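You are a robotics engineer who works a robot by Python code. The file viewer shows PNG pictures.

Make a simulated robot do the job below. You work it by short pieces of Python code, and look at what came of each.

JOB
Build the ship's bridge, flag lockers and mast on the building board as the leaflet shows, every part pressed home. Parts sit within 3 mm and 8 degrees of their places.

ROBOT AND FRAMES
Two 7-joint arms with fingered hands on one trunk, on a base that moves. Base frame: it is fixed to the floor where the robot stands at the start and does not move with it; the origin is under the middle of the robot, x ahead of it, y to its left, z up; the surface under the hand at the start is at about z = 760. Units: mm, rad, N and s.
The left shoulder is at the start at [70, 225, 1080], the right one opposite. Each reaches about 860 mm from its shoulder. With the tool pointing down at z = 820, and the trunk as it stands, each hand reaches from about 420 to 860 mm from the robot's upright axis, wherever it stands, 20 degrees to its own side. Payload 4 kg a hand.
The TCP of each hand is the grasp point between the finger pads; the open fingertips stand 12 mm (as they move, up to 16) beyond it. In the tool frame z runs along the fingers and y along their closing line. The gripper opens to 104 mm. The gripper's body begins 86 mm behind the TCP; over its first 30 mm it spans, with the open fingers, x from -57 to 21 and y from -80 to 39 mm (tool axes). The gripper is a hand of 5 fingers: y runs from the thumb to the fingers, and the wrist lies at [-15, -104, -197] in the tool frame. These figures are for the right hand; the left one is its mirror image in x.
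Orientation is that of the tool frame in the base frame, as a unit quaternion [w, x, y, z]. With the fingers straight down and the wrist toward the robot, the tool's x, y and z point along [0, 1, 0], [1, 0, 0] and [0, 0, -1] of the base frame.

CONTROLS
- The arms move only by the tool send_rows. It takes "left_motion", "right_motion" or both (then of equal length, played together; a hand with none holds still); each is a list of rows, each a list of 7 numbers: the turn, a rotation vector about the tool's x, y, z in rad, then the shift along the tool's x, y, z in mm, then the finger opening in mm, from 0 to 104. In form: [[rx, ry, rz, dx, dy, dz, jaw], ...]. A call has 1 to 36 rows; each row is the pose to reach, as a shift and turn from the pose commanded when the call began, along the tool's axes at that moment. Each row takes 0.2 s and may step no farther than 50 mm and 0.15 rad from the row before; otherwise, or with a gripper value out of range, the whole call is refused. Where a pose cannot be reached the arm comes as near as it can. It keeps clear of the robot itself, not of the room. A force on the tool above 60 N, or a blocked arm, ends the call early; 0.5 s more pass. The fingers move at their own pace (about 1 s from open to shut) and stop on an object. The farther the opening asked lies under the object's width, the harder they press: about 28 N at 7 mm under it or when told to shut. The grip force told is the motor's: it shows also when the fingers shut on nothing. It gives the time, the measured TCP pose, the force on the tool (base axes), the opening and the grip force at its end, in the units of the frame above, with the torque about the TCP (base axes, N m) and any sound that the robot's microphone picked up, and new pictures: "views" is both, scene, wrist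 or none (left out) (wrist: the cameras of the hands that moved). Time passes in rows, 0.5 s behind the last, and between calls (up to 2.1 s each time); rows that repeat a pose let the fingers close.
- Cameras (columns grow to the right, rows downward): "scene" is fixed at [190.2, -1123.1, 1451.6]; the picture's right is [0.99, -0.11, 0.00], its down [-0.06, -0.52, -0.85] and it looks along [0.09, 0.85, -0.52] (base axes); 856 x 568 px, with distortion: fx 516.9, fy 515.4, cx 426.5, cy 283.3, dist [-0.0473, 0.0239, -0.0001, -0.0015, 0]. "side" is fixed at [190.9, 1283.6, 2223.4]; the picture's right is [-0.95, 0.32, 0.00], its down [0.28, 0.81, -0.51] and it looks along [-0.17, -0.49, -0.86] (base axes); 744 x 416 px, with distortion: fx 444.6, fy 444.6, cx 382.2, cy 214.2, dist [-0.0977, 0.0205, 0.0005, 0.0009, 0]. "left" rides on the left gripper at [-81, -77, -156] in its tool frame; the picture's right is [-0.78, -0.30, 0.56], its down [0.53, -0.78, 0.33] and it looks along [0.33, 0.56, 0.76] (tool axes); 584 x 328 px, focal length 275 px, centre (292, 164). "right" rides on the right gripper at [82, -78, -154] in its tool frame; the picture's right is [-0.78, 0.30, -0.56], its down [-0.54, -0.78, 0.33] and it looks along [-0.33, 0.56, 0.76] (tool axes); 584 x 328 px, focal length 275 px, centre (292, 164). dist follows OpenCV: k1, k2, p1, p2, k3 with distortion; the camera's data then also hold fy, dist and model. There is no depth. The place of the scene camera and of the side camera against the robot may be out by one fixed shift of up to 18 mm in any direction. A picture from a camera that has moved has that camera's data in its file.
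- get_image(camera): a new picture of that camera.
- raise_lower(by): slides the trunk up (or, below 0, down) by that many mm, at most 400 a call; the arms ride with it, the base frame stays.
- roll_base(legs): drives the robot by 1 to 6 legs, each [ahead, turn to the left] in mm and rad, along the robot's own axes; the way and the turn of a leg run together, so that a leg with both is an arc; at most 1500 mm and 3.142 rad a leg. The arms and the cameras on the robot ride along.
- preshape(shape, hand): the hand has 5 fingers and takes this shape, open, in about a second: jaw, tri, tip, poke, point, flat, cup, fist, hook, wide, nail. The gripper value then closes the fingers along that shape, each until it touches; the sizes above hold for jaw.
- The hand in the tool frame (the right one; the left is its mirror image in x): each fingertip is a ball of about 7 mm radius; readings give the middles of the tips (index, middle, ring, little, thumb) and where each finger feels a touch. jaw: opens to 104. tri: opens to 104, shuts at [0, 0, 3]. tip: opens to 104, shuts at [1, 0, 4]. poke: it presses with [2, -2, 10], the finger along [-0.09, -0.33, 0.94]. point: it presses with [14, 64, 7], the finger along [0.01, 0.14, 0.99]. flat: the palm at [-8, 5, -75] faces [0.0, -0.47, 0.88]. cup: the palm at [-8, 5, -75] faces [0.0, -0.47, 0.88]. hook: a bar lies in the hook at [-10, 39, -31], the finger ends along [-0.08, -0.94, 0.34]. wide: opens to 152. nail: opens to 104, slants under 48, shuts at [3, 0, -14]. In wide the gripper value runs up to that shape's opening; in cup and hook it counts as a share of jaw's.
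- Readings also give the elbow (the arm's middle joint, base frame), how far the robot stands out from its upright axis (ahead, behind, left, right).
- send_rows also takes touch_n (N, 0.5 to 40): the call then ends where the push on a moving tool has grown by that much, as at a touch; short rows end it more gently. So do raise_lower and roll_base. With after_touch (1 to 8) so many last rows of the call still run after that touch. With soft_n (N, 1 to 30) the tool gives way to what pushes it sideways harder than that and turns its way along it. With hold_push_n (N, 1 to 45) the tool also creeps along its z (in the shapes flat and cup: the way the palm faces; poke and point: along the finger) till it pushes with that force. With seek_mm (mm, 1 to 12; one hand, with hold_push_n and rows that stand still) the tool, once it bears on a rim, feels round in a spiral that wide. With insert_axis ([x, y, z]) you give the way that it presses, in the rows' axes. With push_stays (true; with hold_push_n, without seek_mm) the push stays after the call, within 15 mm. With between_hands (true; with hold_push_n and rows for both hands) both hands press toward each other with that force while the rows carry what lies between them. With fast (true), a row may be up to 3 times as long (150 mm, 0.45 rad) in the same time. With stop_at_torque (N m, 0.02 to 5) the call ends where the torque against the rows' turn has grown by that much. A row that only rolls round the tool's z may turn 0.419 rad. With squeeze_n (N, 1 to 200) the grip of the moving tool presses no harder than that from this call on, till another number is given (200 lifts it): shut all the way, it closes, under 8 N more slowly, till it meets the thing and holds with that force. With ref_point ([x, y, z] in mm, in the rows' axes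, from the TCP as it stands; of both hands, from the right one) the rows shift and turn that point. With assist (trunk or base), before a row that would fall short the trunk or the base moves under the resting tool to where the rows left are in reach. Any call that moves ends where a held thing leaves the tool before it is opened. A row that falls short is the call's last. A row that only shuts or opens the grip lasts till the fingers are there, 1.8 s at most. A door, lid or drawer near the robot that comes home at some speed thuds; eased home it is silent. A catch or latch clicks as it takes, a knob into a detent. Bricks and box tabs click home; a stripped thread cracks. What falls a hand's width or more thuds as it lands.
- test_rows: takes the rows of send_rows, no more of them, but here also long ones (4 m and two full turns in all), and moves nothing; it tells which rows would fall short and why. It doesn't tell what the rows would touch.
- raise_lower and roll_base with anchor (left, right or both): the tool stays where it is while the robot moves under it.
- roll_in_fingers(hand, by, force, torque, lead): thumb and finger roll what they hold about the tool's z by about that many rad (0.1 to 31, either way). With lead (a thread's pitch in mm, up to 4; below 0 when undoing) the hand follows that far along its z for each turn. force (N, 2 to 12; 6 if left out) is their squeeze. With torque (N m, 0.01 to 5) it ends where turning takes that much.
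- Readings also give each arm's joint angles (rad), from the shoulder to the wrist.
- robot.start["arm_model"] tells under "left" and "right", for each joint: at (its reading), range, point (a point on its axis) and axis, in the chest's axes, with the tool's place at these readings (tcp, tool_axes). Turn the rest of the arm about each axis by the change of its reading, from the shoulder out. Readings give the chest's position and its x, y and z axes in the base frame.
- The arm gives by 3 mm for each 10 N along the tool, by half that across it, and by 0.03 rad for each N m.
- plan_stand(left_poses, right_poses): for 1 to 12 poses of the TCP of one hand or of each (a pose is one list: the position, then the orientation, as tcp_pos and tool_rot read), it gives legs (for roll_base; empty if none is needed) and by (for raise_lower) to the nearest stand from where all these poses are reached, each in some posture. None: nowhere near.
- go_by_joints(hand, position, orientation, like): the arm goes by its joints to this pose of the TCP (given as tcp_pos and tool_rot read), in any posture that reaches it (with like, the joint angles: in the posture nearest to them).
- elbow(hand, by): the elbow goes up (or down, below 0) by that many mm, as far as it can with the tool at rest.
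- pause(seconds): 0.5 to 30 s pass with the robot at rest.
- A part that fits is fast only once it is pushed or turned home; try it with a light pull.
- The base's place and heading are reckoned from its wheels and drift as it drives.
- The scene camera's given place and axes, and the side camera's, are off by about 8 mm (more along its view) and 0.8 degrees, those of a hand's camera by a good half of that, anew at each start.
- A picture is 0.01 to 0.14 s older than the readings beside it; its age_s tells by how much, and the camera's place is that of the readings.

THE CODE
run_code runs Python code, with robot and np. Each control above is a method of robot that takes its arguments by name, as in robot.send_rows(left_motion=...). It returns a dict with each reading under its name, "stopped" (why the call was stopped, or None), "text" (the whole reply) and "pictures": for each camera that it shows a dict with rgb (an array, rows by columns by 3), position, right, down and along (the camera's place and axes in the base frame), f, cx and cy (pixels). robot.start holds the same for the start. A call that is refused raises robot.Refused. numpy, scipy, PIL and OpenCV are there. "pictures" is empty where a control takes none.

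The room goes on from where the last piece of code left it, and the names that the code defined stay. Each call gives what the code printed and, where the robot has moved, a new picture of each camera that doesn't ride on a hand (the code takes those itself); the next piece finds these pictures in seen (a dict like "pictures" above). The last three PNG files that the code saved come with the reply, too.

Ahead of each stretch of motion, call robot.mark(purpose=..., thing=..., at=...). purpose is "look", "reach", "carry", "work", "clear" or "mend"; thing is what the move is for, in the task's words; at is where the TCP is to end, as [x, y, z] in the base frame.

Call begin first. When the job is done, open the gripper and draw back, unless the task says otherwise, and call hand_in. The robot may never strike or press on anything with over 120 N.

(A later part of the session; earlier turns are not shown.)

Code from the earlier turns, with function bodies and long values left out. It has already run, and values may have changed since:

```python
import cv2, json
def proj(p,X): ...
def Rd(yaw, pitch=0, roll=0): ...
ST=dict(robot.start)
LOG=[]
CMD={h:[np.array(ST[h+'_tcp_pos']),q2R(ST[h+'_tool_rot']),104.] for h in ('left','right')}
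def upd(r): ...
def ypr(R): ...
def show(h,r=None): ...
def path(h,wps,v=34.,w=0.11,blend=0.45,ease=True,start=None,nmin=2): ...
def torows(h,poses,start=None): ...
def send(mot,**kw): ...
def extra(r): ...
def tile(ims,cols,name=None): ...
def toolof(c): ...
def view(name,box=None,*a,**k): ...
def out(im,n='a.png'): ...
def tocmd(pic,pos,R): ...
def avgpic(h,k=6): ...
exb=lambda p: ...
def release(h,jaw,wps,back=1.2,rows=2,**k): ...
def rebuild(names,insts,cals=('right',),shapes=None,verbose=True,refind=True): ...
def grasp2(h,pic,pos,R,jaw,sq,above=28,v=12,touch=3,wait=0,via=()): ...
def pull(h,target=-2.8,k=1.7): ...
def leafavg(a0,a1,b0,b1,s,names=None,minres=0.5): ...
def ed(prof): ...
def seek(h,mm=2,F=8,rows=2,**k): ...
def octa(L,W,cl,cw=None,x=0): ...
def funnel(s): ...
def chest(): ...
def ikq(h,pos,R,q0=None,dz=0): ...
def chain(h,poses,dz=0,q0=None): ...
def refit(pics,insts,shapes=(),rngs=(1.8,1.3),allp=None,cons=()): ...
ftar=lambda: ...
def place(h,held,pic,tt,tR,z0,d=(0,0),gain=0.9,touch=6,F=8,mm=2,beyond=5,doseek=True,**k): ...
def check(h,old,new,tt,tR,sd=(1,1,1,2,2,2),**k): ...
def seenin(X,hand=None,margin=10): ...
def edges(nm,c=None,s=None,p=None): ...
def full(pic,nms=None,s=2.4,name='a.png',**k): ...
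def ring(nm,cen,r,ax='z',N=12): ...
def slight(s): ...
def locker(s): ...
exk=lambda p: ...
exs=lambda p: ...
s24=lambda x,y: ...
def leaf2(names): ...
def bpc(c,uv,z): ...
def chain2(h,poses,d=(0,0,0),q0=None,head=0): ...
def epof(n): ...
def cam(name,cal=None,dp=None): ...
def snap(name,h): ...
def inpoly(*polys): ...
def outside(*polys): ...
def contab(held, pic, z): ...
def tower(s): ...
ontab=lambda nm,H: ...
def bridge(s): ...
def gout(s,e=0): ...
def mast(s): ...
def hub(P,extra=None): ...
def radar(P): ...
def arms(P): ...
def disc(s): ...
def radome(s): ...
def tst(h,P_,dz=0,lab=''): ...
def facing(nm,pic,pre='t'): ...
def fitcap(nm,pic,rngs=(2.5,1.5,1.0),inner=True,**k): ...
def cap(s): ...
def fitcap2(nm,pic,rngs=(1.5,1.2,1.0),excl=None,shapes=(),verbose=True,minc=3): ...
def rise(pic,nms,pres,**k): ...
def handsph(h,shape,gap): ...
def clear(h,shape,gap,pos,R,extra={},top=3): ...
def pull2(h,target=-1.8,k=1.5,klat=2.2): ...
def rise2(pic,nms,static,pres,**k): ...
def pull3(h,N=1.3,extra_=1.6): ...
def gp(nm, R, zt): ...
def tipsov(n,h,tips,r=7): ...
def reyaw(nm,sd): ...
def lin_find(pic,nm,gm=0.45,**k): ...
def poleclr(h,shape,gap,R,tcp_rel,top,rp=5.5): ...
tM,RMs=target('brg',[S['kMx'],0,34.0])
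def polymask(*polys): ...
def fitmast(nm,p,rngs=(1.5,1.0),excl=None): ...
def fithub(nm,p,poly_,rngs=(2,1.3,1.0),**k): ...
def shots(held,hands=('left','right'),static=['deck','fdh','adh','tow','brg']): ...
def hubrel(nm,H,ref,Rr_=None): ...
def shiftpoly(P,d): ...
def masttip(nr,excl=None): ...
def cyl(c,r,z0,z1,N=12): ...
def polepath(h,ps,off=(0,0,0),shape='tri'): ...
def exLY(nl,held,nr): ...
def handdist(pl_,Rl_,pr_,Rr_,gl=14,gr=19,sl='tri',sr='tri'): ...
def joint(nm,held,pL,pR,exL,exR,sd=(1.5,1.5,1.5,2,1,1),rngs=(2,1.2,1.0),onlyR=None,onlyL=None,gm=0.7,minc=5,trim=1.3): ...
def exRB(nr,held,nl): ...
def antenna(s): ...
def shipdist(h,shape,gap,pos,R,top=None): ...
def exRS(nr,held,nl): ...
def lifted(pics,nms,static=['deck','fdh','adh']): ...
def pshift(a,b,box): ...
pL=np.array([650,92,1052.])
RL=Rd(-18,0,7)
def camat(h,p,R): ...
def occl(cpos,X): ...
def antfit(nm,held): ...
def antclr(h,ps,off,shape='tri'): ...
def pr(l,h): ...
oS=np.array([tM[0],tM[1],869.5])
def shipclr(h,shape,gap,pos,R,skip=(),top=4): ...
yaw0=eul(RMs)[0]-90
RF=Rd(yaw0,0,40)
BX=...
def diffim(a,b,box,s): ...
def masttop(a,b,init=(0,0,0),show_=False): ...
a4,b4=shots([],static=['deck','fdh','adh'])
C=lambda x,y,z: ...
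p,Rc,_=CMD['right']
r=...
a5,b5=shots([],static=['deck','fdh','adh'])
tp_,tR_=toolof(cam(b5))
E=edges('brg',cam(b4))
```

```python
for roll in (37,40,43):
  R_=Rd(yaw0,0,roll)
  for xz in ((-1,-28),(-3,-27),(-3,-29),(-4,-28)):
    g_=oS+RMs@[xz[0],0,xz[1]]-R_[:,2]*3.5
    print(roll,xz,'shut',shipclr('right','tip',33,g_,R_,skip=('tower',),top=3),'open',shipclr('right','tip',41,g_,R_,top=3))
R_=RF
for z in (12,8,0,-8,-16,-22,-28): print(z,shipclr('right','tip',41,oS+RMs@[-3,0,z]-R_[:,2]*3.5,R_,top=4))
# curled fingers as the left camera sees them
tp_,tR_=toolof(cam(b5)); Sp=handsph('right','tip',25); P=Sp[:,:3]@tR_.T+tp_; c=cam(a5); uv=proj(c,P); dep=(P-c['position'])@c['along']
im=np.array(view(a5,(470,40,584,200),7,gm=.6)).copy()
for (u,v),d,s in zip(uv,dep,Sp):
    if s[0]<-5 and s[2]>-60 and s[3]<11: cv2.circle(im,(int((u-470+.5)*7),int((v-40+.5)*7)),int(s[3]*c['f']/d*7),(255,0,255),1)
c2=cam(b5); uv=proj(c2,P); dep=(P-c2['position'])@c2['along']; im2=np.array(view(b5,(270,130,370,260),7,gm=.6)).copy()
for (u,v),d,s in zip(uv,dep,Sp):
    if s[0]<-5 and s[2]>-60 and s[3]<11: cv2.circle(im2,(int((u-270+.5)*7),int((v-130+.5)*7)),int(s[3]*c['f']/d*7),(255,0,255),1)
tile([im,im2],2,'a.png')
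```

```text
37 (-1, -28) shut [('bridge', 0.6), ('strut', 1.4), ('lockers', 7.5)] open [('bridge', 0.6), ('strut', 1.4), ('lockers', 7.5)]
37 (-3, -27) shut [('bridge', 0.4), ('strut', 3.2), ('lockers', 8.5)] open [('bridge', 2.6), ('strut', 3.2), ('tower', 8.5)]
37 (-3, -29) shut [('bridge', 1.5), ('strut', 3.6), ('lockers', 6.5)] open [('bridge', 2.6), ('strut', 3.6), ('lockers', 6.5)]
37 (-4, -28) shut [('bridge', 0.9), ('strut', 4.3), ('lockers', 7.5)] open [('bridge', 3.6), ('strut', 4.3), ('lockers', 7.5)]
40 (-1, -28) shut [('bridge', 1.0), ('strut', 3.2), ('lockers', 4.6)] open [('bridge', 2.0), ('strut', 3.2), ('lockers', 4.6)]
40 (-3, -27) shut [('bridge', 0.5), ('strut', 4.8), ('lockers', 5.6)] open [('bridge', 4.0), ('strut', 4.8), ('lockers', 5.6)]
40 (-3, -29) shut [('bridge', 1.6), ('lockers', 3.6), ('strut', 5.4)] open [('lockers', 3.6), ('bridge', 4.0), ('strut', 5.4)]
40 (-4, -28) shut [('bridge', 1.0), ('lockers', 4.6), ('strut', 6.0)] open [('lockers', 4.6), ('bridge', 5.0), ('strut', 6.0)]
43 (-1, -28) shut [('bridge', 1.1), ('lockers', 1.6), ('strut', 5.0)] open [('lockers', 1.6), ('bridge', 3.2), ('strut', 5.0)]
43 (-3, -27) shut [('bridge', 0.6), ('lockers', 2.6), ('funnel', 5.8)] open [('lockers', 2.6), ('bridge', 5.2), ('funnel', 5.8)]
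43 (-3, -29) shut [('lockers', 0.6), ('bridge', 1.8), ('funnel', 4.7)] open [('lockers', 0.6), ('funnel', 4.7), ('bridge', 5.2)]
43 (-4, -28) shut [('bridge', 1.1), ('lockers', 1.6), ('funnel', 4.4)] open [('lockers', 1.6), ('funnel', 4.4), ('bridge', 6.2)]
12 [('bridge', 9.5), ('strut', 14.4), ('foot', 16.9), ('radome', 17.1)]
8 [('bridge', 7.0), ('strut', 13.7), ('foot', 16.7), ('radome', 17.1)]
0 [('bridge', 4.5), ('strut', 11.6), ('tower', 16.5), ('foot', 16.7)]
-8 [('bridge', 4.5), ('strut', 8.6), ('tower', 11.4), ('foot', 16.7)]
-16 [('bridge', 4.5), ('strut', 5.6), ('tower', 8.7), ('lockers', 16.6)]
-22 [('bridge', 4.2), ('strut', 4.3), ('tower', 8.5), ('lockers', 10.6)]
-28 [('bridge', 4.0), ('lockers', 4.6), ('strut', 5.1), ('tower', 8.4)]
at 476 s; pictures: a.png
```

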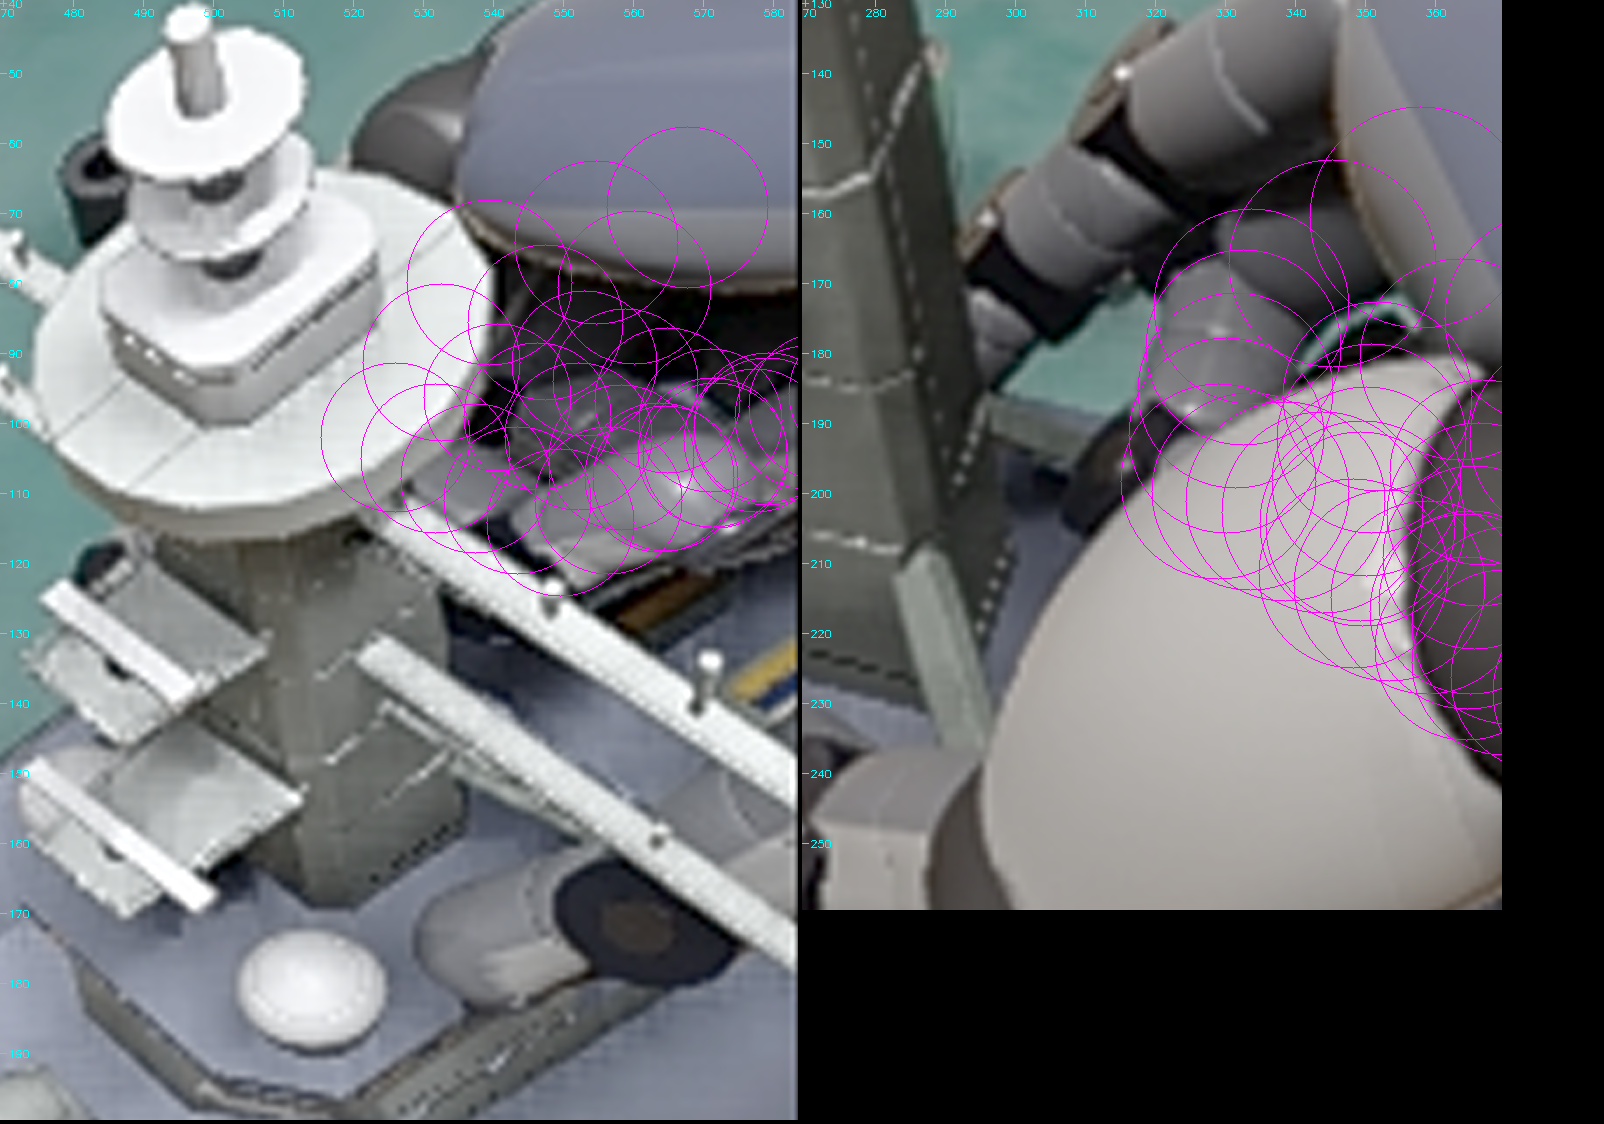

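```python
def handov(pic,other,h,shape,gap,box,s):
    tp_,tR_=toolof(cam(other)); Sp=handsph(h,shape,gap); P=Sp[:,:3]@tR_.T+tp_; c=cam(pic); uv=proj(c,P); dep=(P-c['position'])@c['along']
    im=np.array(view(pic,box,s,gm=.5)).copy(); sx=1 if h=='right' else -1
    for k,((u,v),d,q) in enumerate(zip(uv,dep,Sp)):
        if q[0]*sx<-20 and q[2]>-45 and q[3]<11: cv2.circle(im,(int((u-box[0]+.5)*s),int((v-box[1]+.5)*s)),int(q[3]*c['f']/d*s),(255,0,255) if q[0]*sx>-30 else (255,255,0),1)
    return im
tile([handov('L92','R113','right','tri',23,(230,0,400,115),4),handov('R111','L89','left','tri',11,(330,0,470,100),5),handov('R109','L87','left','tri',11,(310,0,460,100),4)],2,'a.png')
for roll in (32,35,38):
  R_=Rd(yaw0,0,roll)
  for xz in ((4,-33),(2,-33),(4,-31)):
    g_=oS+RMs@[xz[0],0,xz[1]]-R_[:,2]*3.5
    print(roll,xz,'shut',shipclr('right','tri',33.5,g_,R_,skip=('tower',),top=5),'open',shipclr('right','tri',42,g_,R_,top=2))
for l in LOG:
    if l.get('right_shape')=='tri' and 45<l['right_finger_gap']<75: print(l['time'],l['right_finger_gap'],l['right_fingertips'])
```

```text
32 (4, -33) shut [('bridge', 2.4), ('lockers', 6.9), ('antS', 7.4), ('fdh', 7.8), ('strut', 9.1)] open [('tower', 6.1), ('lockers', 6.9)]
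32 (2, -33) shut [('bridge', 2.4), ('lockers', 6.9), ('fdh', 7.8), ('antS', 8.3), ('strut', 9.6)] open [('lockers', 6.9), ('tower', 8.0)]
32 (4, -31) shut [('bridge', 1.4), ('antS', 8.6), ('lockers', 8.9), ('fdh', 9.6), ('strut', 9.8)] open [('tower', 6.7), ('bridge', 8.5)]
35 (4, -33) shut [('bridge', 2.3), ('lockers', 3.9), ('fdh', 7.4), ('strut', 9.2), ('antS', 12.2)] open [('lockers', 3.9), ('tower', 6.6)]
35 (2, -33) shut [('bridge', 2.3), ('lockers', 3.9), ('fdh', 7.4), ('strut', 9.9), ('antS', 13.5)] open [('lockers', 3.9), ('tower', 8.5)]
35 (4, -31) shut [('bridge', 1.3), ('lockers', 5.9), ('fdh', 9.3), ('strut', 9.8), ('antS', 13.2)] open [('lockers', 5.9), ('tower', 6.9)]
38 (4, -33) shut [('lockers', 0.9), ('bridge', 2.2), ('fdh', 7.0), ('strut', 9.5), ('funnel', 16.0)] open [('lockers', 0.9), ('tower', 7.3)]
38 (2, -33) shut [('lockers', 0.9), ('bridge', 2.2), ('fdh', 7.0), ('strut', 10.4), ('funnel', 14.5)] open [('lockers', 0.9), ('tower', 9.3)]
38 (4, -31) shut [('bridge', 1.2), ('lockers', 2.9), ('fdh', 8.9), ('strut', 10.0), ('radome', 17.1)] open [('lockers', 2.9), ('tower', 7.3)]
47.3 58.6 [[8.4, 36.2, 3.5], [-8.9, 36.4, 3.9], [-25.0, -6.9, -56.2], [-37.4, -7.9, -62.2], [0.0, -36.9, 2.9]]
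86.7 52.3 [[8.3, 32.9, 3.8], [-8.9, 33.9, 4.2], [-24.7, -7.1, -54.5], [-35.8, -8.0, -62.2], [0.2, -34.3, 2.8]]
103.1 48.4 [[7.7, 30.0, 3.5], [-8.8, 31.0, 3.4], [-25.3, -6.5, -55.6], [-35.3, -8.3, -61.6], [-0.1, -32.0, 3.1]]
105.3 48.4 [[7.7, 30.0, 3.5], [-8.8, 31.0, 3.4], [-25.3, -6.5, -55.6], [-35.3, -8.3, -61.6], [-0.1, -32.0, 3.1]]
134.3 60.0 [[8.7, 37.2, 3.9], [-8.1, 36.9, 4.0], [-25.0, -6.9, -55.3], [-36.0, -8.1, -61.6], [0.4, -37.6, 3.1]]
199.0 71.7 [[9.7, 44.6, 3.6], [-9.0, 44.3, 4.1], [-25.2, -6.6, -56.3], [-36.0, -8.0, -62.1], [0.1, -45.6, 2.8]]
201.4 69.1 [[9.6, 41.9, 3.7], [-9.2, 42.9, 4.2], [-25.2, -6.6, -56.3], [-36.0, -8.0, -62.1], [-0.1, -42.7, 3.4]]
203.0 50.4 [[9.1, 32.3, 3.6], [-9.3, 33.1, 3.6], [-24.9, -7.6, -59.5], [-35.6, -7.4, -66.6], [-0.1, -33.7, 2.6]]
204.8 49.6 [[9.1, 32.3, 3.6], [-9.3, 33.1, 3.6], [-25.0, -4.0, -66.0], [-37.0, -6.6, -70.1], [-0.1, -33.7, 2.6]]
207.1 49.8 [[9.1, 32.3, 3.6], [-9.3, 33.1, 3.6], [-25.0, -4.0, -66.0], [-37.0, -6.6, -70.1], [-0.1, -33.7, 2.6]]
208.6 49.8 [[9.1, 32.3, 3.6], [-9.3, 33.1, 3.6], [-25.0, -4.0, -66.0], [-37.0, -6.6, -70.1], [-0.1, -33.7, 2.6]]
210.7 49.8 [[9.1, 32.3, 3.6], [-9.3, 33.1, 3.6], [-25.0, -4.0, -66.0], [-37.0, -6.6, -70.1], [-0.1, -33.7, 2.6]]
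214.2 49.1 [[9.4, 31.0, 3.6], [-9.5, 32.0, 2.9], [-25.0, -4.0, -66.0], [-37.0, -6.6, -70.1], [-0.1, -33.7, 2.6]]
215.9 49.1 [[9.4, 31.0, 3.6], [-9.5, 32.0, 2.9], [-25.0, -4.0, -66.0], [-37.0, -6.6, -70.1], [-0.1, -33.7, 2.6]]
218.2 49.6 [[8.6, 31.0, 4.2], [-8.5, 32.0, 3.8], [-25.0, -4.0, -66.0], [-37.0, -6.6, -70.1], [-0.1, -33.7, 2.6]]
220.0 49.3 [[8.6, 31.0, 4.2], [-8.5, 32.0, 3.8], [-25.0, -4.0, -66.0], [-37.0, -6.6, -70.1], [-0.1, -33.7, 2.6]]
221.9 49.3 [[8.6, 31.0, 4.2], [-8.5, 32.0, 3.8], [-25.0, -4.0, -66.0], [-37.0, -6.6, -70.1], [-0.1, -33.7, 2.6]]
223.6 49.3 [[8.6, 31.0, 4.2], [-8.5, 32.0, 3.8], [-25.0, -4.0, -66.0], [-37.0, -6.6, -70.1], [-0.9, -33.6, 3.1]]
225.1 49.3 [[8.6, 31.0, 4.2], [-8.5, 32.0, 3.8], [-25.0, -4.0, -66.0], [-37.0, -6.6, -70.1], [-0.9, -33.6, 3.1]]
227.6 49.6 [[10.0, 30.9, 3.9], [-8.5, 32.0, 3.8], [-25.0, -4.0, -66.0], [-37.0, -6.6, -70.1], [-0.9, -33.6, 3.1]]
229.1 49.4 [[10.0, 30.9, 3.9], [-8.5, 32.0, 3.8], [-25.0, -4.0, -66.0], [-37.0, -6.6, -70.1], [0.2, -33.9, 2.7]]
230.4 49.4 [[10.0, 30.9, 3.9], [-8.5, 32.0, 3.8], [-25.0, -4.0, -66.0], [-37.0, -6.6, -70.1], [0.2, -33.9, 2.7]]
232.5 49.6 [[10.0, 30.9, 3.9], [-8.5, 32.0, 3.8], [-25.0, -4.0, -66.0], [-37.0, -6.6, -70.1], [0.2, -33.9, 2.7]]
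235.4 49.8 [[10.0, 30.9, 3.9], [-8.5, 32.0, 3.8], [-25.0, -4.0, -66.0], [-37.0, -6.6, -70.1], [0.2, -33.9, 2.7]]
238.3 67.3 [[9.7, 40.1, 4.4], [-8.6, 40.6, 4.0], [-24.8, -7.1, -54.9], [-35.6, -7.3, -62.3], [-0.3, -44.0, 2.8]]
240.1 45.5 [[8.6, 30.0, 4.4], [-8.3, 30.3, 2.9], [-24.6, -7.1, -61.8], [-36.2, -8.1, -67.3], [-0.4, -32.6, 3.4]]
241.9 45.6 [[8.2, 30.9, 4.0], [-8.7, 29.3, 2.6], [-24.5, -4.4, -64.8], [-38.0, -5.6, -71.2], [-0.4, -32.6, 3.4]]
242.8 45.2 [[8.5, 30.1, 3.9], [-8.2, 30.3, 5.3], [-24.5, -4.4, -64.8], [-38.0, -5.6, -71.2], [-0.5, -31.5, 2.6]]
248.3 69.6 [[9.5, 41.8, 4.4], [-9.3, 42.0, 3.9], [-25.4, -7.0, -56.2], [-35.9, -8.1, -62.0], [-0.1, -43.6, 3.5]]
250.2 69.6 [[9.5, 41.8, 4.4], [-9.3, 42.0, 3.9], [-25.4, -7.0, -56.2], [-35.9, -8.1, -62.0], [-0.1, -43.6, 3.5]]
251.1 69.6 [[9.5, 41.8, 4.4], [-9.3, 42.0, 3.9], [-25.4, -7.0, -56.2], [-35.9, -8.1, -62.0], [-0.1, -43.6, 3.5]]
254.6 69.6 [[9.5, 41.8, 4.4], [-9.3, 42.0, 3.9], [-25.4, -7.0, -56.2], [-35.9, -8.1, -62.0], [-0.1, -43.6, 3.5]]
256.3 69.6 [[9.5, 41.8, 4.4], [-9.3, 42.0, 3.9], [-25.4, -7.0, -56.2], [-35.9, -8.1, -62.0], [-0.1, -43.6, 3.5]]
257.6 69.6 [[9.5, 41.8, 4.4], [-9.3, 42.0, 3.9], [-25.4, -7.0, -56.2], [-35.9, -8.1, -62.0], [-0.1, -43.6, 3.5]]
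260.0 69.6 [[9.5, 41.8, 4.4], [-9.3, 42.0, 3.9], [-25.4, -7.0, -56.2], [-35.9, -8.1, -62.0], [-0.1, -43.6, 3.5]]
263.4 69.6 [[9.5, 41.8, 4.4], [-9.3, 42.0, 3.9], [-25.4, -7.0, -56.2], [-35.9, -8.1, -62.0], [-0.1, -43.6, 3.5]]
264.3 69.6 [[9.5, 41.8, 4.4], [-9.3, 42.0, 3.9], [-25.4, -7.0, -56.2], [-35.9, -8.1, -62.0], [-0.1, -43.6, 3.5]]
at 476 s; pictures: a.png
```

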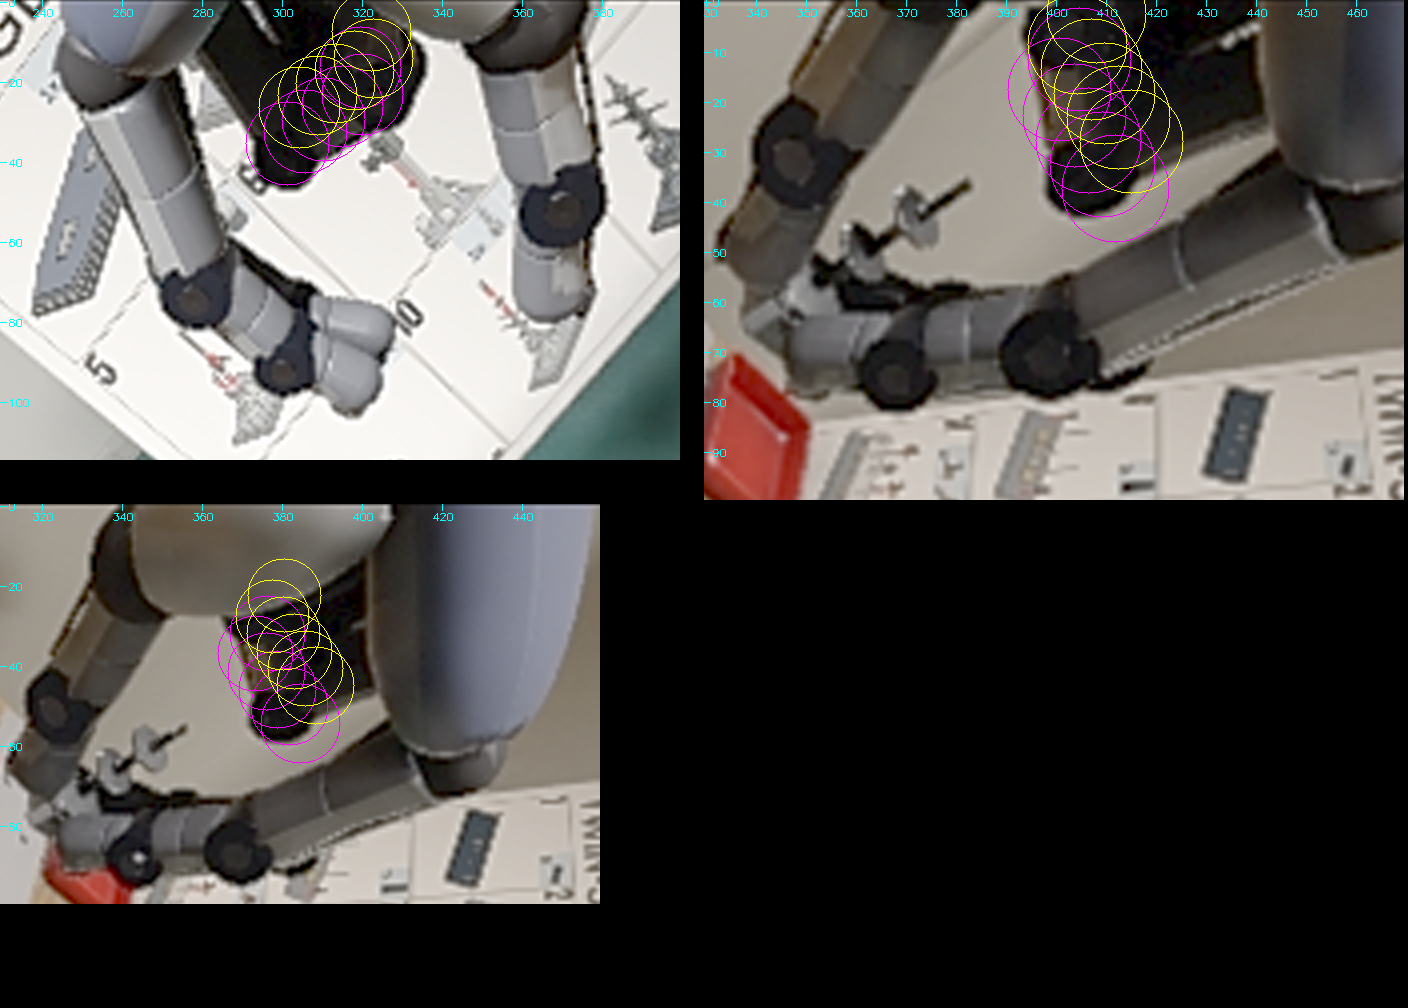

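```python
p,Rc,_=CMD['right']; offS=np.array([-2.8,2.7,-1.2])
RT=Rd(yaw0,0,34); cRT=RT@RF.T@Rc
ps=[(C(1.3,-2.6,12),Rc,35),(C(1.3,-2.9,15.5),Rc,35),(C(1.3,-3,20),Rc,44)]
ps+=path('right',[(C(-2,-3,30),Rc,64),(C(-38,-3,46),cRT,70)],v=12,start=ps[-1],ease=True)
print(len(ps),[shipclr('right','tip',j/2+7.5,q_+RMs@offS,R_,top=1,skip=('bridge',) if k<3 else ())[0] for k,(q_,R_,j) in enumerate(ps)])
print('preshape',[shipclr('right','tri',g_,ps[-1][0]+RMs@offS,RT,top=2) for g_ in (20,40,59)])
robot.mark(purpose='clear',thing='bridge',at=[float(x) for x in ps[-1][0]])
r=send({'right':ps}); show('right'); extra(r); print(r.get('right_touch'))
a6,b6=shots([])
masttop(a6,b6)
tile([view(a6,None,1.7),view(b6,None,1.7)],1,'a.png')
```

```text
9 [('strut', 5.1), ('radome', 5.0), ('radome', 7.3), ('strut', 10.5), ('strut', 15.8), ('strut', 17.5), ('strut', 23.2), ('strut', 30.3), ('strut', 33.0)]
preshape [[('foot', 19.0), ('hubs', 19.4)], [('strut', 31.0), ('foot', 31.2)], [('yardL', 35.2), ('antL', 35.9)]]
right t 478.3 pos [610.9 -86.  914.7] ypr [-10.9   0.4  34.4] F [-0.2, 0.1, 0.4] M [-0.02, 0.0, 0.0] gap 72.1 grip 0.1 stopped None
   q [0.236, 0.665, -0.679, 2.175, 0.302, -1.082, 1.351] chest [140.5, -0.5, 1255.7]
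  >> right joints allow a turn about the tool's z of: [1.047, -0.873]
None
L107 true-cmd [ 0.5 -0.6 -3.1] map 43 {'deck': 158, 'fdh': 105, 'adh': 0, 'tow': 77, 'brg': 217}
R128 true-cmd [-3.4 -1.6 -0.4] map 98 {'deck': 111, 'fdh': 68, 'adh': 23, 'tow': 70, 'brg': 217}
ant [-0.05, -0.08, 0.18] [-0.71, -0.14, 0.67]
disc [-0.14, -0.26, 0.55] [1.22, -0.83, -2.08]
at 478 s; pictures: scene, side, a.png
```

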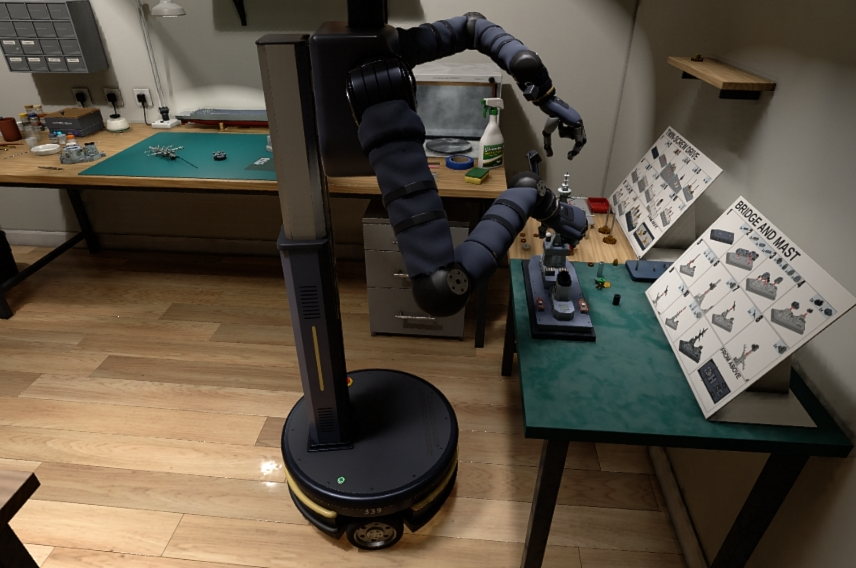

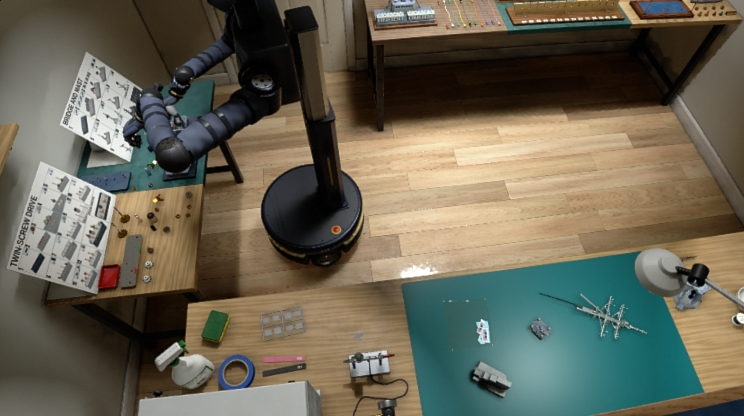

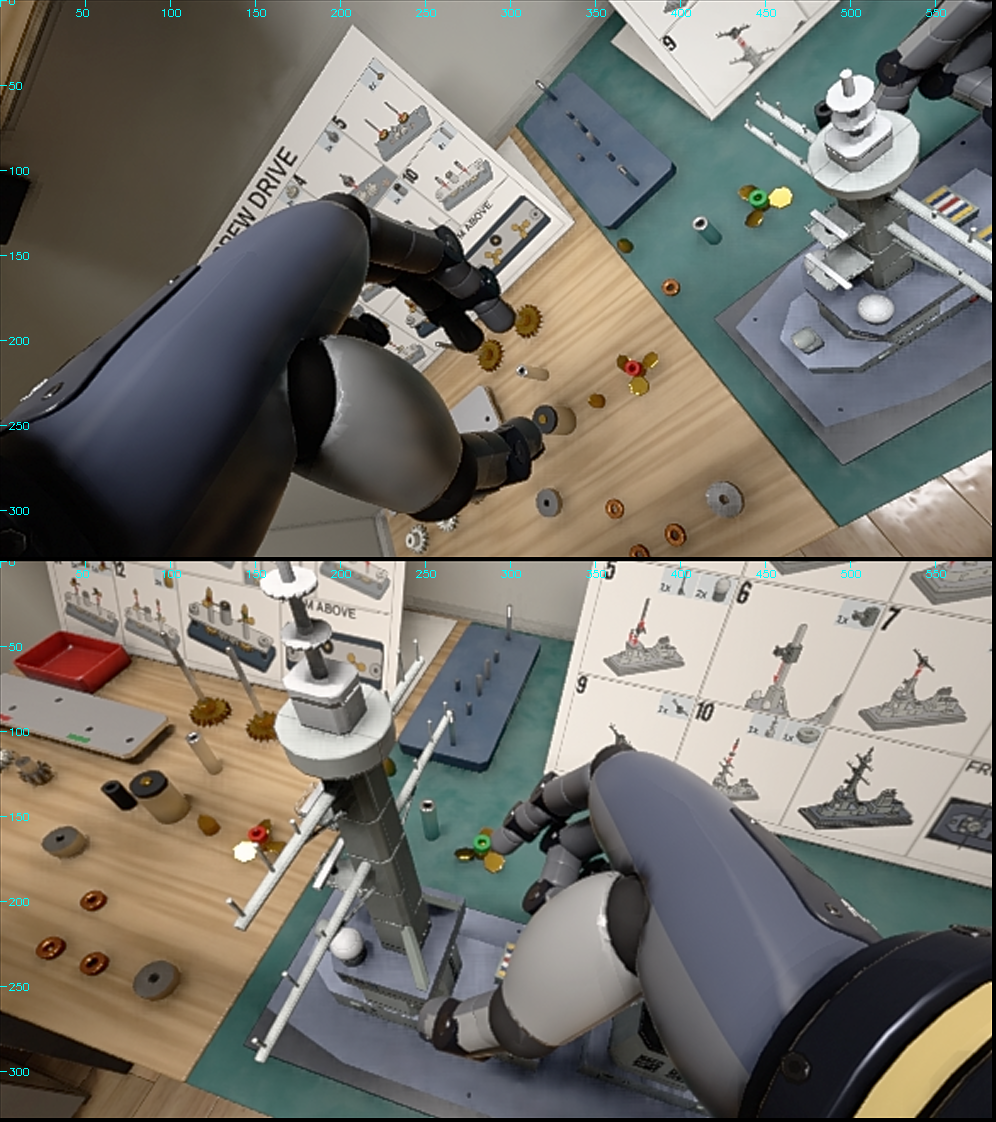

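```python
gT=oS+RMs@[3,-0.8,-32]-RT[:,2]*3.5
off=np.array([-3.2,-2.1,-1.3]); _,cRT=tocmd(b6,gT,RT)
st=[CMD['right'][0],CMD['right'][1],104]
ps=path('right',[(gT-off+RMs@[-20,0,40],cRT,74),(gT-off+RMs@[-4,0,10],cRT,70),(gT-off,cRT,68)],v=9,start=st)
print(len(ps),[shipclr('right','tri',j/2+7.5,q_+off,R_,top=1)[0] for q_,R_,j in ps])
tt=robot.test_rows(right_motion=torows('right',ps))['text'].split('\n')[0]; print(tt)
if tt.startswith('every row'):
    robot.mark(purpose='reach',thing='tower (check pull)',at=[float(x) for x in gT])
    r=upd(robot.preshape(shape='tri',hand='right')); CMD['right'][2]=104; extra(r)
    r=send({'right':ps},touch_n=2.5); show('right'); extra(r); print(ST['right_fingertips'],r.get('right_touch'))
    a7,b7=shots([])
    tp_,tR_=toolof(cam(b7)); print('TCP in ship',((tp_-oS)@RMs).round(2),ypr(tR_),'err',(RMs.T@(tp_-gT)).round(2))
    F_=np.array(ST['right_fingertips'])@tR_.T+tp_; print(((F_-oS)@RMs).round(1))
    tile([view(a7,None,1.7),view(b7,None,1.7)],1,'a.png')
```

```text
12 [('yardL', 34.9), ('yardL', 34.8), ('strut', 28.4), ('bridge', 21.1), ('bridge', 14.2), ('bridge', 8.9), ('bridge', 6.6), ('bridge', 6.1), ('bridge', 5.6), ('bridge', 5.9), ('tower', 8.4), ('lockers', 6.2)]
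every row is in reach
right t 483.6 pos [619.7 -47.9 839.8] ypr [-11.   -0.4  33.7] F [-0.5, -0.5, -1.3] M [-0.01, 0.01, 0.02] gap 68.9 grip 0.0 stopped None
   q [0.209, 0.513, -0.778, 1.948, 0.14, -0.949, 1.353] chest [140.3, -0.4, 1256.0]
  >> right joints allow a turn about the tool's z of: [1.396, -5.934]
[[7.7, 42.2, 3.8], [-8.9, 41.4, 3.4], [-25.2, -6.6, -56.6], [-37.2, -7.9, -61.2], [1.1, -42.4, 3.3]] None
L108 true-cmd [ 0.3 -0.7 -3. ] map 43 {'deck': 149, 'fdh': 93, 'adh': 0, 'tow': 76, 'brg': 213}
R129 true-cmd [-3.2 -2.7 -1.8] map 38 {'deck': 126, 'fdh': 72, 'adh': 0, 'tow': 29, 'brg': 156}
TCP in ship [  0.5  -0.9 -29.6] [-11.   -0.4  33.7] err [-0.6 -0.1 -0.5]
[[  9.  -43.1 -28.8]
 [ -5.1 -42.2 -37.7]
 [-51.9   5.5   3.6]
 [-64.5   6.8   0.7]
 [  3.2  41.6 -31.4]]
at 484 s; pictures: scene, side, a.png
```

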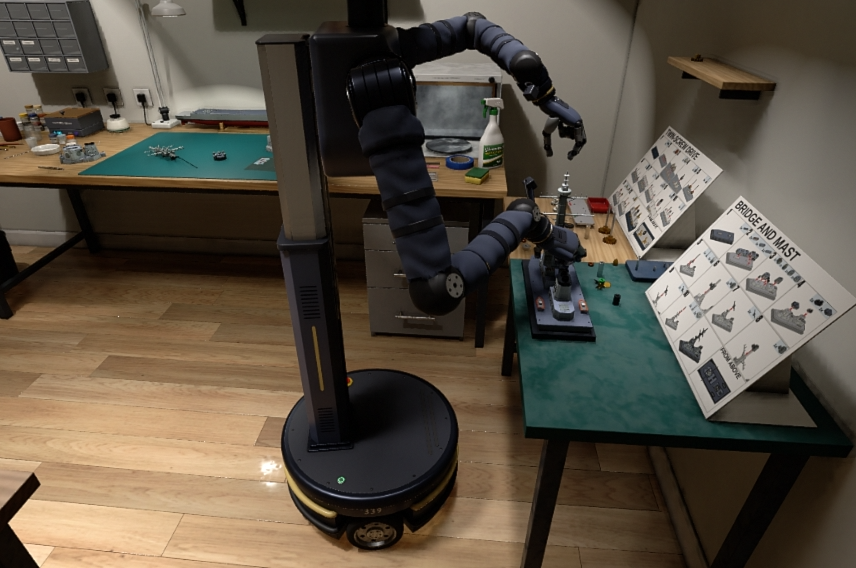

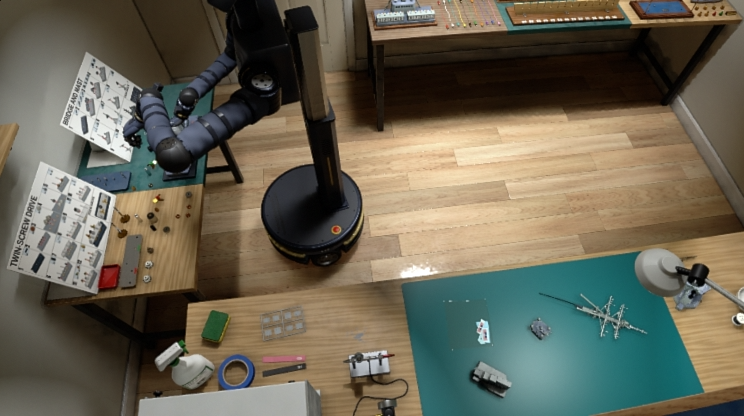

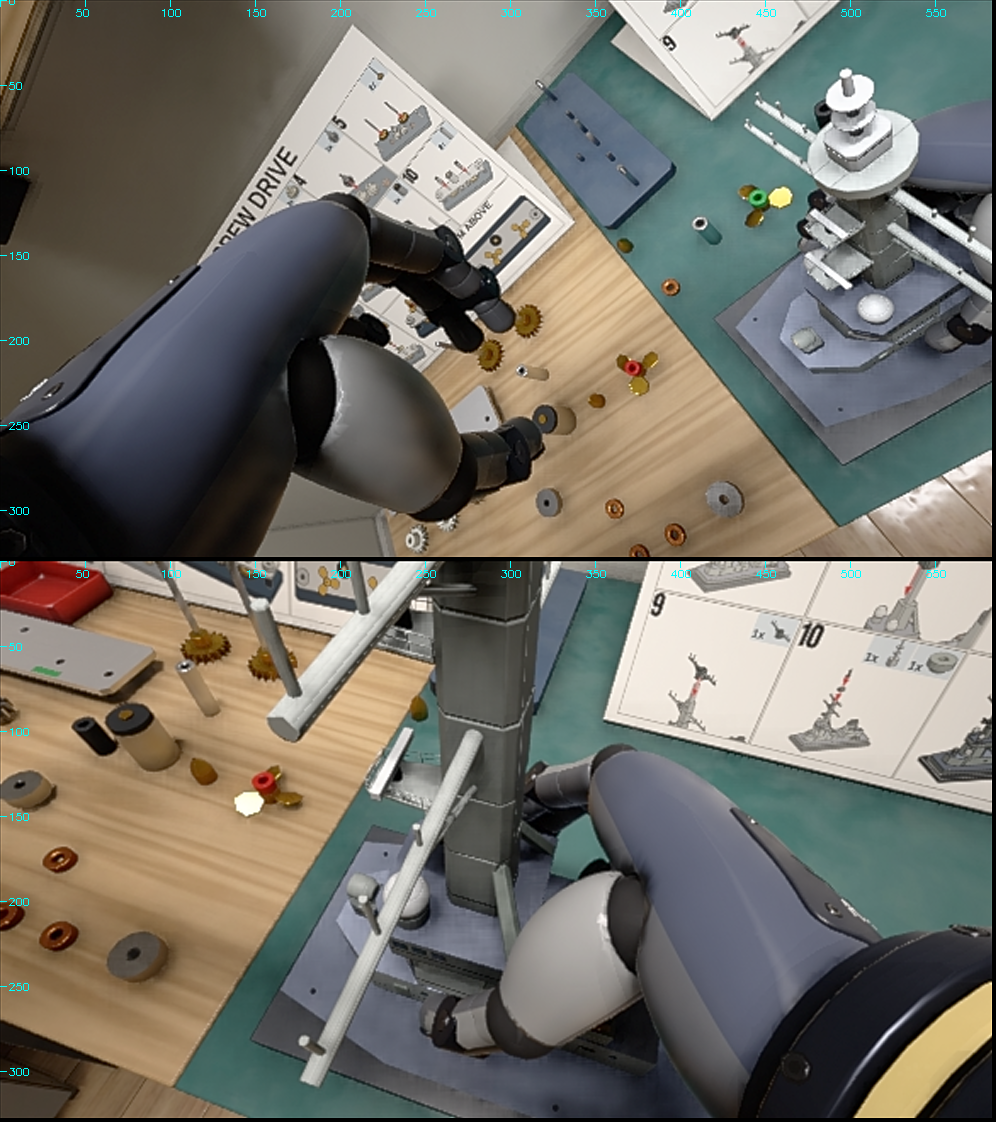

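```python
p,Rc,_=CMD['right']; p=p+RMs@[1.5,0,0]
r=send({'right':[(p,Rc,62)]+[(p,Rc,0)]*4},squeeze_n=7); show('right'); extra(r); print('mean F (ship)',(RMs.T@np.array(r.get('right_mean force',[0,0,0]))).round(2))
a8,b8=shots([])
tp_,tR_=toolof(cam(b8)); print('TCP in ship',((tp_-oS)@RMs).round(2))
for x in r.get('right_touch') or []:
    if x: print('touch',((np.array(x)@tR_.T+tp_-oS)@RMs).round(1))
for k,bx_ in BX.items(): print(k,pshift(a7,a8,bx_))
```

```text
right t 485.7 pos [620.3 -45.7 840.9] ypr [-11.   -0.4  33.7] F [1.0, 0.5, 0.3] M [0.01, 0.02, -0.03] gap 46.3 grip 7.3 stopped None
   q [0.211, 0.511, -0.778, 1.948, 0.138, -0.953, 1.353] chest [140.6, -0.4, 1256.0]
  >> right joints allow a turn about the tool's z of: [1.396, -5.934]
mean F (ship) [-0.  -1.1  0.3]
L109 true-cmd [ 0.8 -0.6 -2.9] map 43 {'deck': 149, 'fdh': 89, 'adh': 0, 'tow': 73, 'brg': 210}
R130 true-cmd [-2.8 -3.3 -1.1] map 38 {'deck': 126, 'fdh': 67, 'adh': 0, 'tow': 18, 'brg': 128}
TCP in ship [  1.4  -1.4 -28.9]
touch [ 11.3 -25.2 -26.5]
touch [ -4.1 -26.7 -37.5]
touch [  3.1  26.  -31.5]
ant ([0.67, 0.27], 0.993)
disc ([0.53, 0.31], 0.977)
radA ([0.37, 0.29], 0.978)
radomeP ([0.25, 0.28], 0.996)
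brg_front ([0.19, 0.22], 0.996)
sl ([0.17, 0.14], 0.986)
fdh_edge ([0.12, 0.2], 0.993)
deck ([0.15, 0.18], 0.997)
lock ([0.34, 0.21], 0.934)
at 486 s; pictures: scene, side
```

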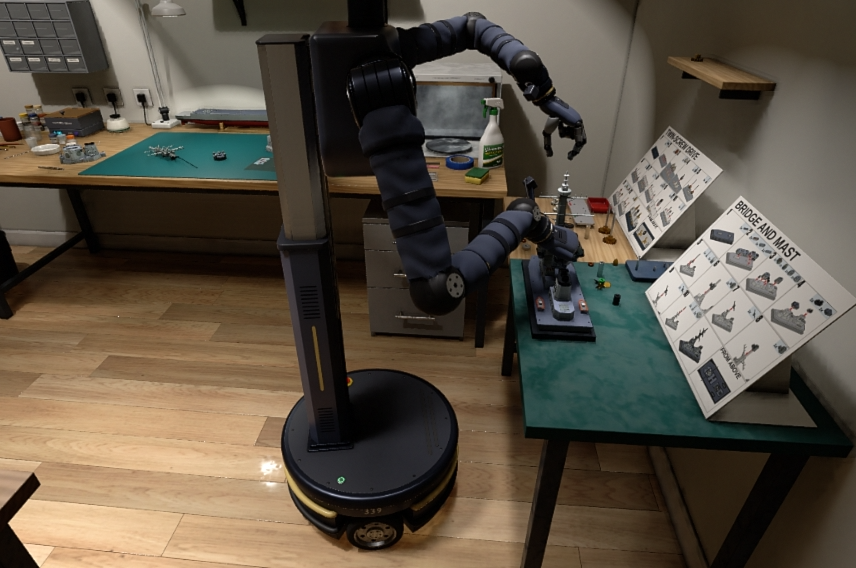

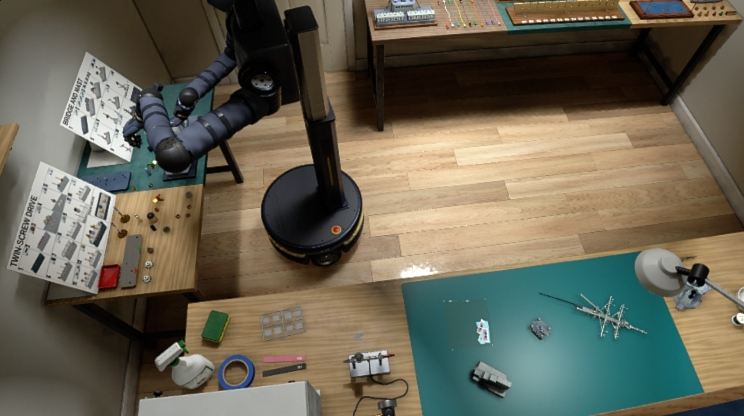

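```python
p,Rc,_=CMD['right']; pT0=p.copy(); lat=RMs@[-0.2,-0.5,0]
robot.mark(purpose='work',thing='tower (check pull)',at=[float(x) for x in gT+[0,0,1]])
r=send({'right':[(p+lat*min(1,d/1.6)+[0,0,d],Rc,0) for d in (0.8,1.6,2.4,2.4,2.4,2.4)]}); show('right'); extra(r); print('mean F (ship)',(RMs.T@np.array(r.get('right_mean force',[0,0,0]))).round(2),r.get('right_touch'))
a9,b9=shots([],static=['deck','fdh','adh'])
for k,bx_ in BX.items(): print(k,pshift(a8,a9,bx_))
out(diffim(a8,a9,(440,30,584,230),5),'a.png')
```

```text
right t 487.0 pos [620.6 -45.6 841.6] ypr [-11.2  -0.4  33.6] F [-0.4, -2.1, -4.2] M [-0.01, 0.01, -0.02] gap 46.2 grip 7.0 stopped None
   q [0.215, 0.506, -0.78, 1.948, 0.14, -0.96, 1.353] chest [140.7, -0.8, 1255.9]
  >> right joints allow a turn about the tool's z of: [1.396, -5.934]
mean F (ship) [-2.1 -0.  -3.3] [[8.0, 22.6, 3.8], [-8.3, 24.3, 3.8], None, None, [-1.3, -28.3, 3.2]]
L110 true-cmd [ 0.8 -1.1 -3.3] map 43 {'deck': 150, 'fdh': 91, 'adh': 0}
R131 true-cmd [-2.7 -2.3 -2.7] map 38 {'deck': 128, 'fdh': 68, 'adh': 0}
ant ([-0.8, 0.94], 0.994)
disc ([-0.63, 0.68], 0.993)
radA ([-0.42, 0.38], 0.982)
radomeP ([-0.25, 0.4], 0.996)
brg_front ([-0.2, 0.35], 0.993)
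sl ([-0.06, 0.23], 0.983)
fdh_edge ([-0.2, 0.28], 0.992)
deck ([-0.12, 0.22], 0.994)
lock ([-1.22, 0.44], 0.964)
at 487 s; pictures: scene, side, a.png
```

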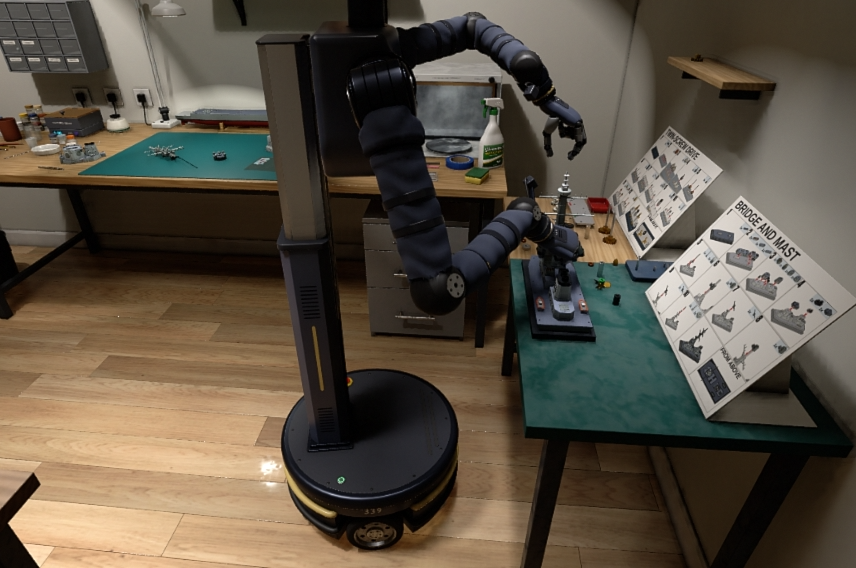

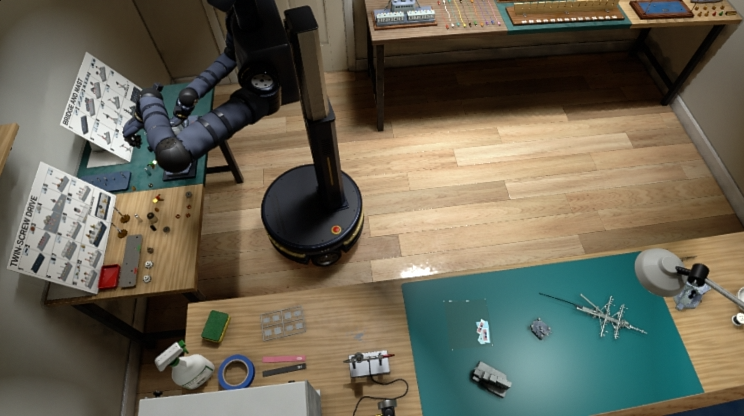

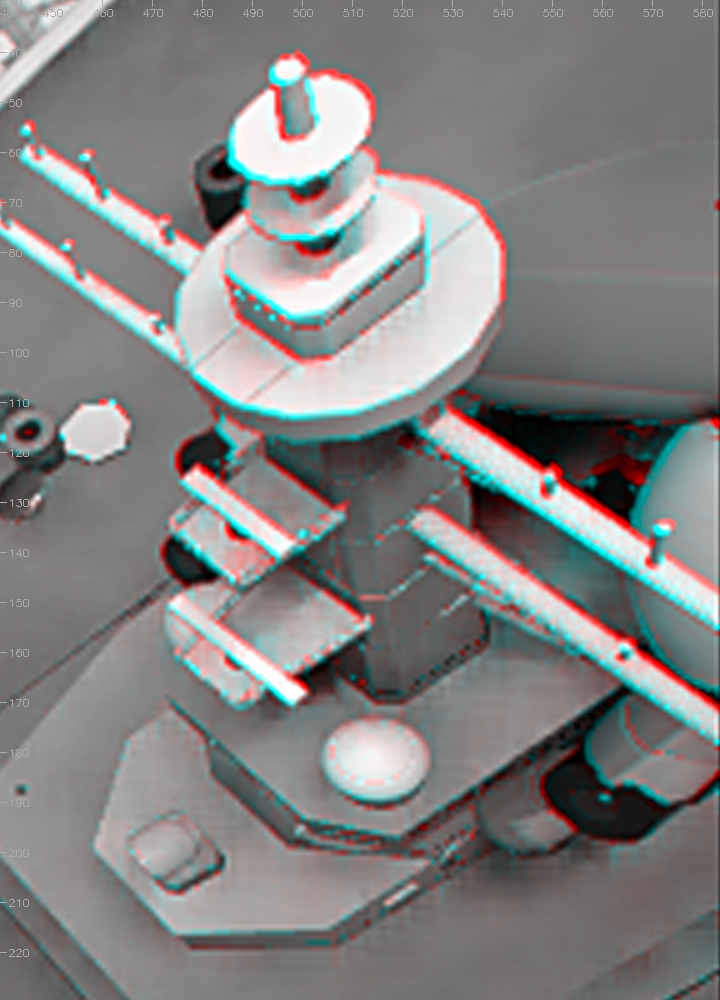

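```python
p,Rc,_=CMD['right']; pb=pT0+RMs@[-1.5,0,0.5]
r0=[(pb+RMs@[0.7,0,0.5],Rc,60),(pb,Rc,70)]
pE=np.array([625,-205,1040.]); RE=Rd(20,0,15)
ps=path('right',[(pb+RMs@[-4,0,10],Rc,74),(pb+RMs@[-26,0,48],Rc,80),(pb+RMs@[-85,0,125],Rc,80),(pE,RE,80)],v=20,start=r0[-1])
print(len(ps),[shipclr('right','tri',j/2+7.5,q_+off,R_,top=1)[0] for q_,R_,j in r0+ps]); print(clear('right','tri',48,pE,RE),handdist(pL,RL,pE,RE,gl=24,gr=48))
tt=robot.test_rows(right_motion=torows('right',r0+ps))['text'].split('\n')[0]; print(tt)
robot.mark(purpose='clear',thing='tower',at=[float(x) for x in pE])
r=send({'right':r0}); show('right'); extra(r); print(r.get('right_touch'),r['right_fingertips'])
heard_=any(l.startswith('heard') for l in r['text'].split('\n'))
if tt.startswith('every') and not heard_ and ST['right_finger_gap']>62:
    r=send({'right':ps}); show('right'); extra(r)
    aE,bE=shots([])
    tile([view(aE,None,1.7),view(bE,None,1.7)],1,'a.png')
```

```text
15 [('tower', 4.2), ('lockers', 6.7), ('bridge', 8.0), ('bridge', 8.1), ('bridge', 10.8), ('strut', 21.8), ('strut', 35.7), ('yardL', 40.3), ('yardL', 48.0), ('yardL', 59.9), ('antL', 70.5), ('yardS', 77.4), ('yardS', 85.6), ('antS', 94.6), ('antS', 104.9), ('antS', 114.9), ('antS', 118.6)]
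[('leaf1', 249.4), ('spacer', 251.6), ('gprop', 267.4)] 168
every row is in reach
right t 488.5 pos [619.3 -46.7 841.8] ypr [-11.   -0.4  33.7] F [1.0, -0.1, 0.5] M [0.01, -0.02, -0.01] gap 71.5 grip 0.1 stopped None
   q [0.208, 0.511, -0.778, 1.953, 0.138, -0.955, 1.353] chest [140.3, -0.4, 1256.0]
  >> right joints allow a turn about the tool's z of: [1.396, -5.934]
None [[8.0, 42.4, 4.2], [-8.6, 43.3, 4.7], [-25.4, -6.0, -57.7], [-36.1, -7.8, -61.8], [-0.7, -42.8, 3.6]]
right t 492.0 pos [ 624.1 -207.7 1038.6] ypr [20.5 -0.3 15.4] F [-0.1, 0.1, -0.6] M [0.01, 0.01, -0.01] gap 81.2 grip 0.0 stopped None
   q [0.665, 1.047, -0.578, 2.115, 1.213, -1.222, 0.545] chest [140.3, -0.5, 1255.5]
  >> right joints allow a turn about the tool's z of: [2.443, -3.491]
L111 true-cmd [ 0.3 -0.7 -3.2] map 43 {'deck': 158, 'fdh': 105, 'adh': 0, 'tow': 76, 'brg': 214}
R132 true-cmd [-2.8 -3.4 -2.1] map 75 {'deck': 179, 'fdh': 104, 'adh': 131, 'tow': 60, 'brg': 157}
at 492 s; pictures: scene, side, a.png
```

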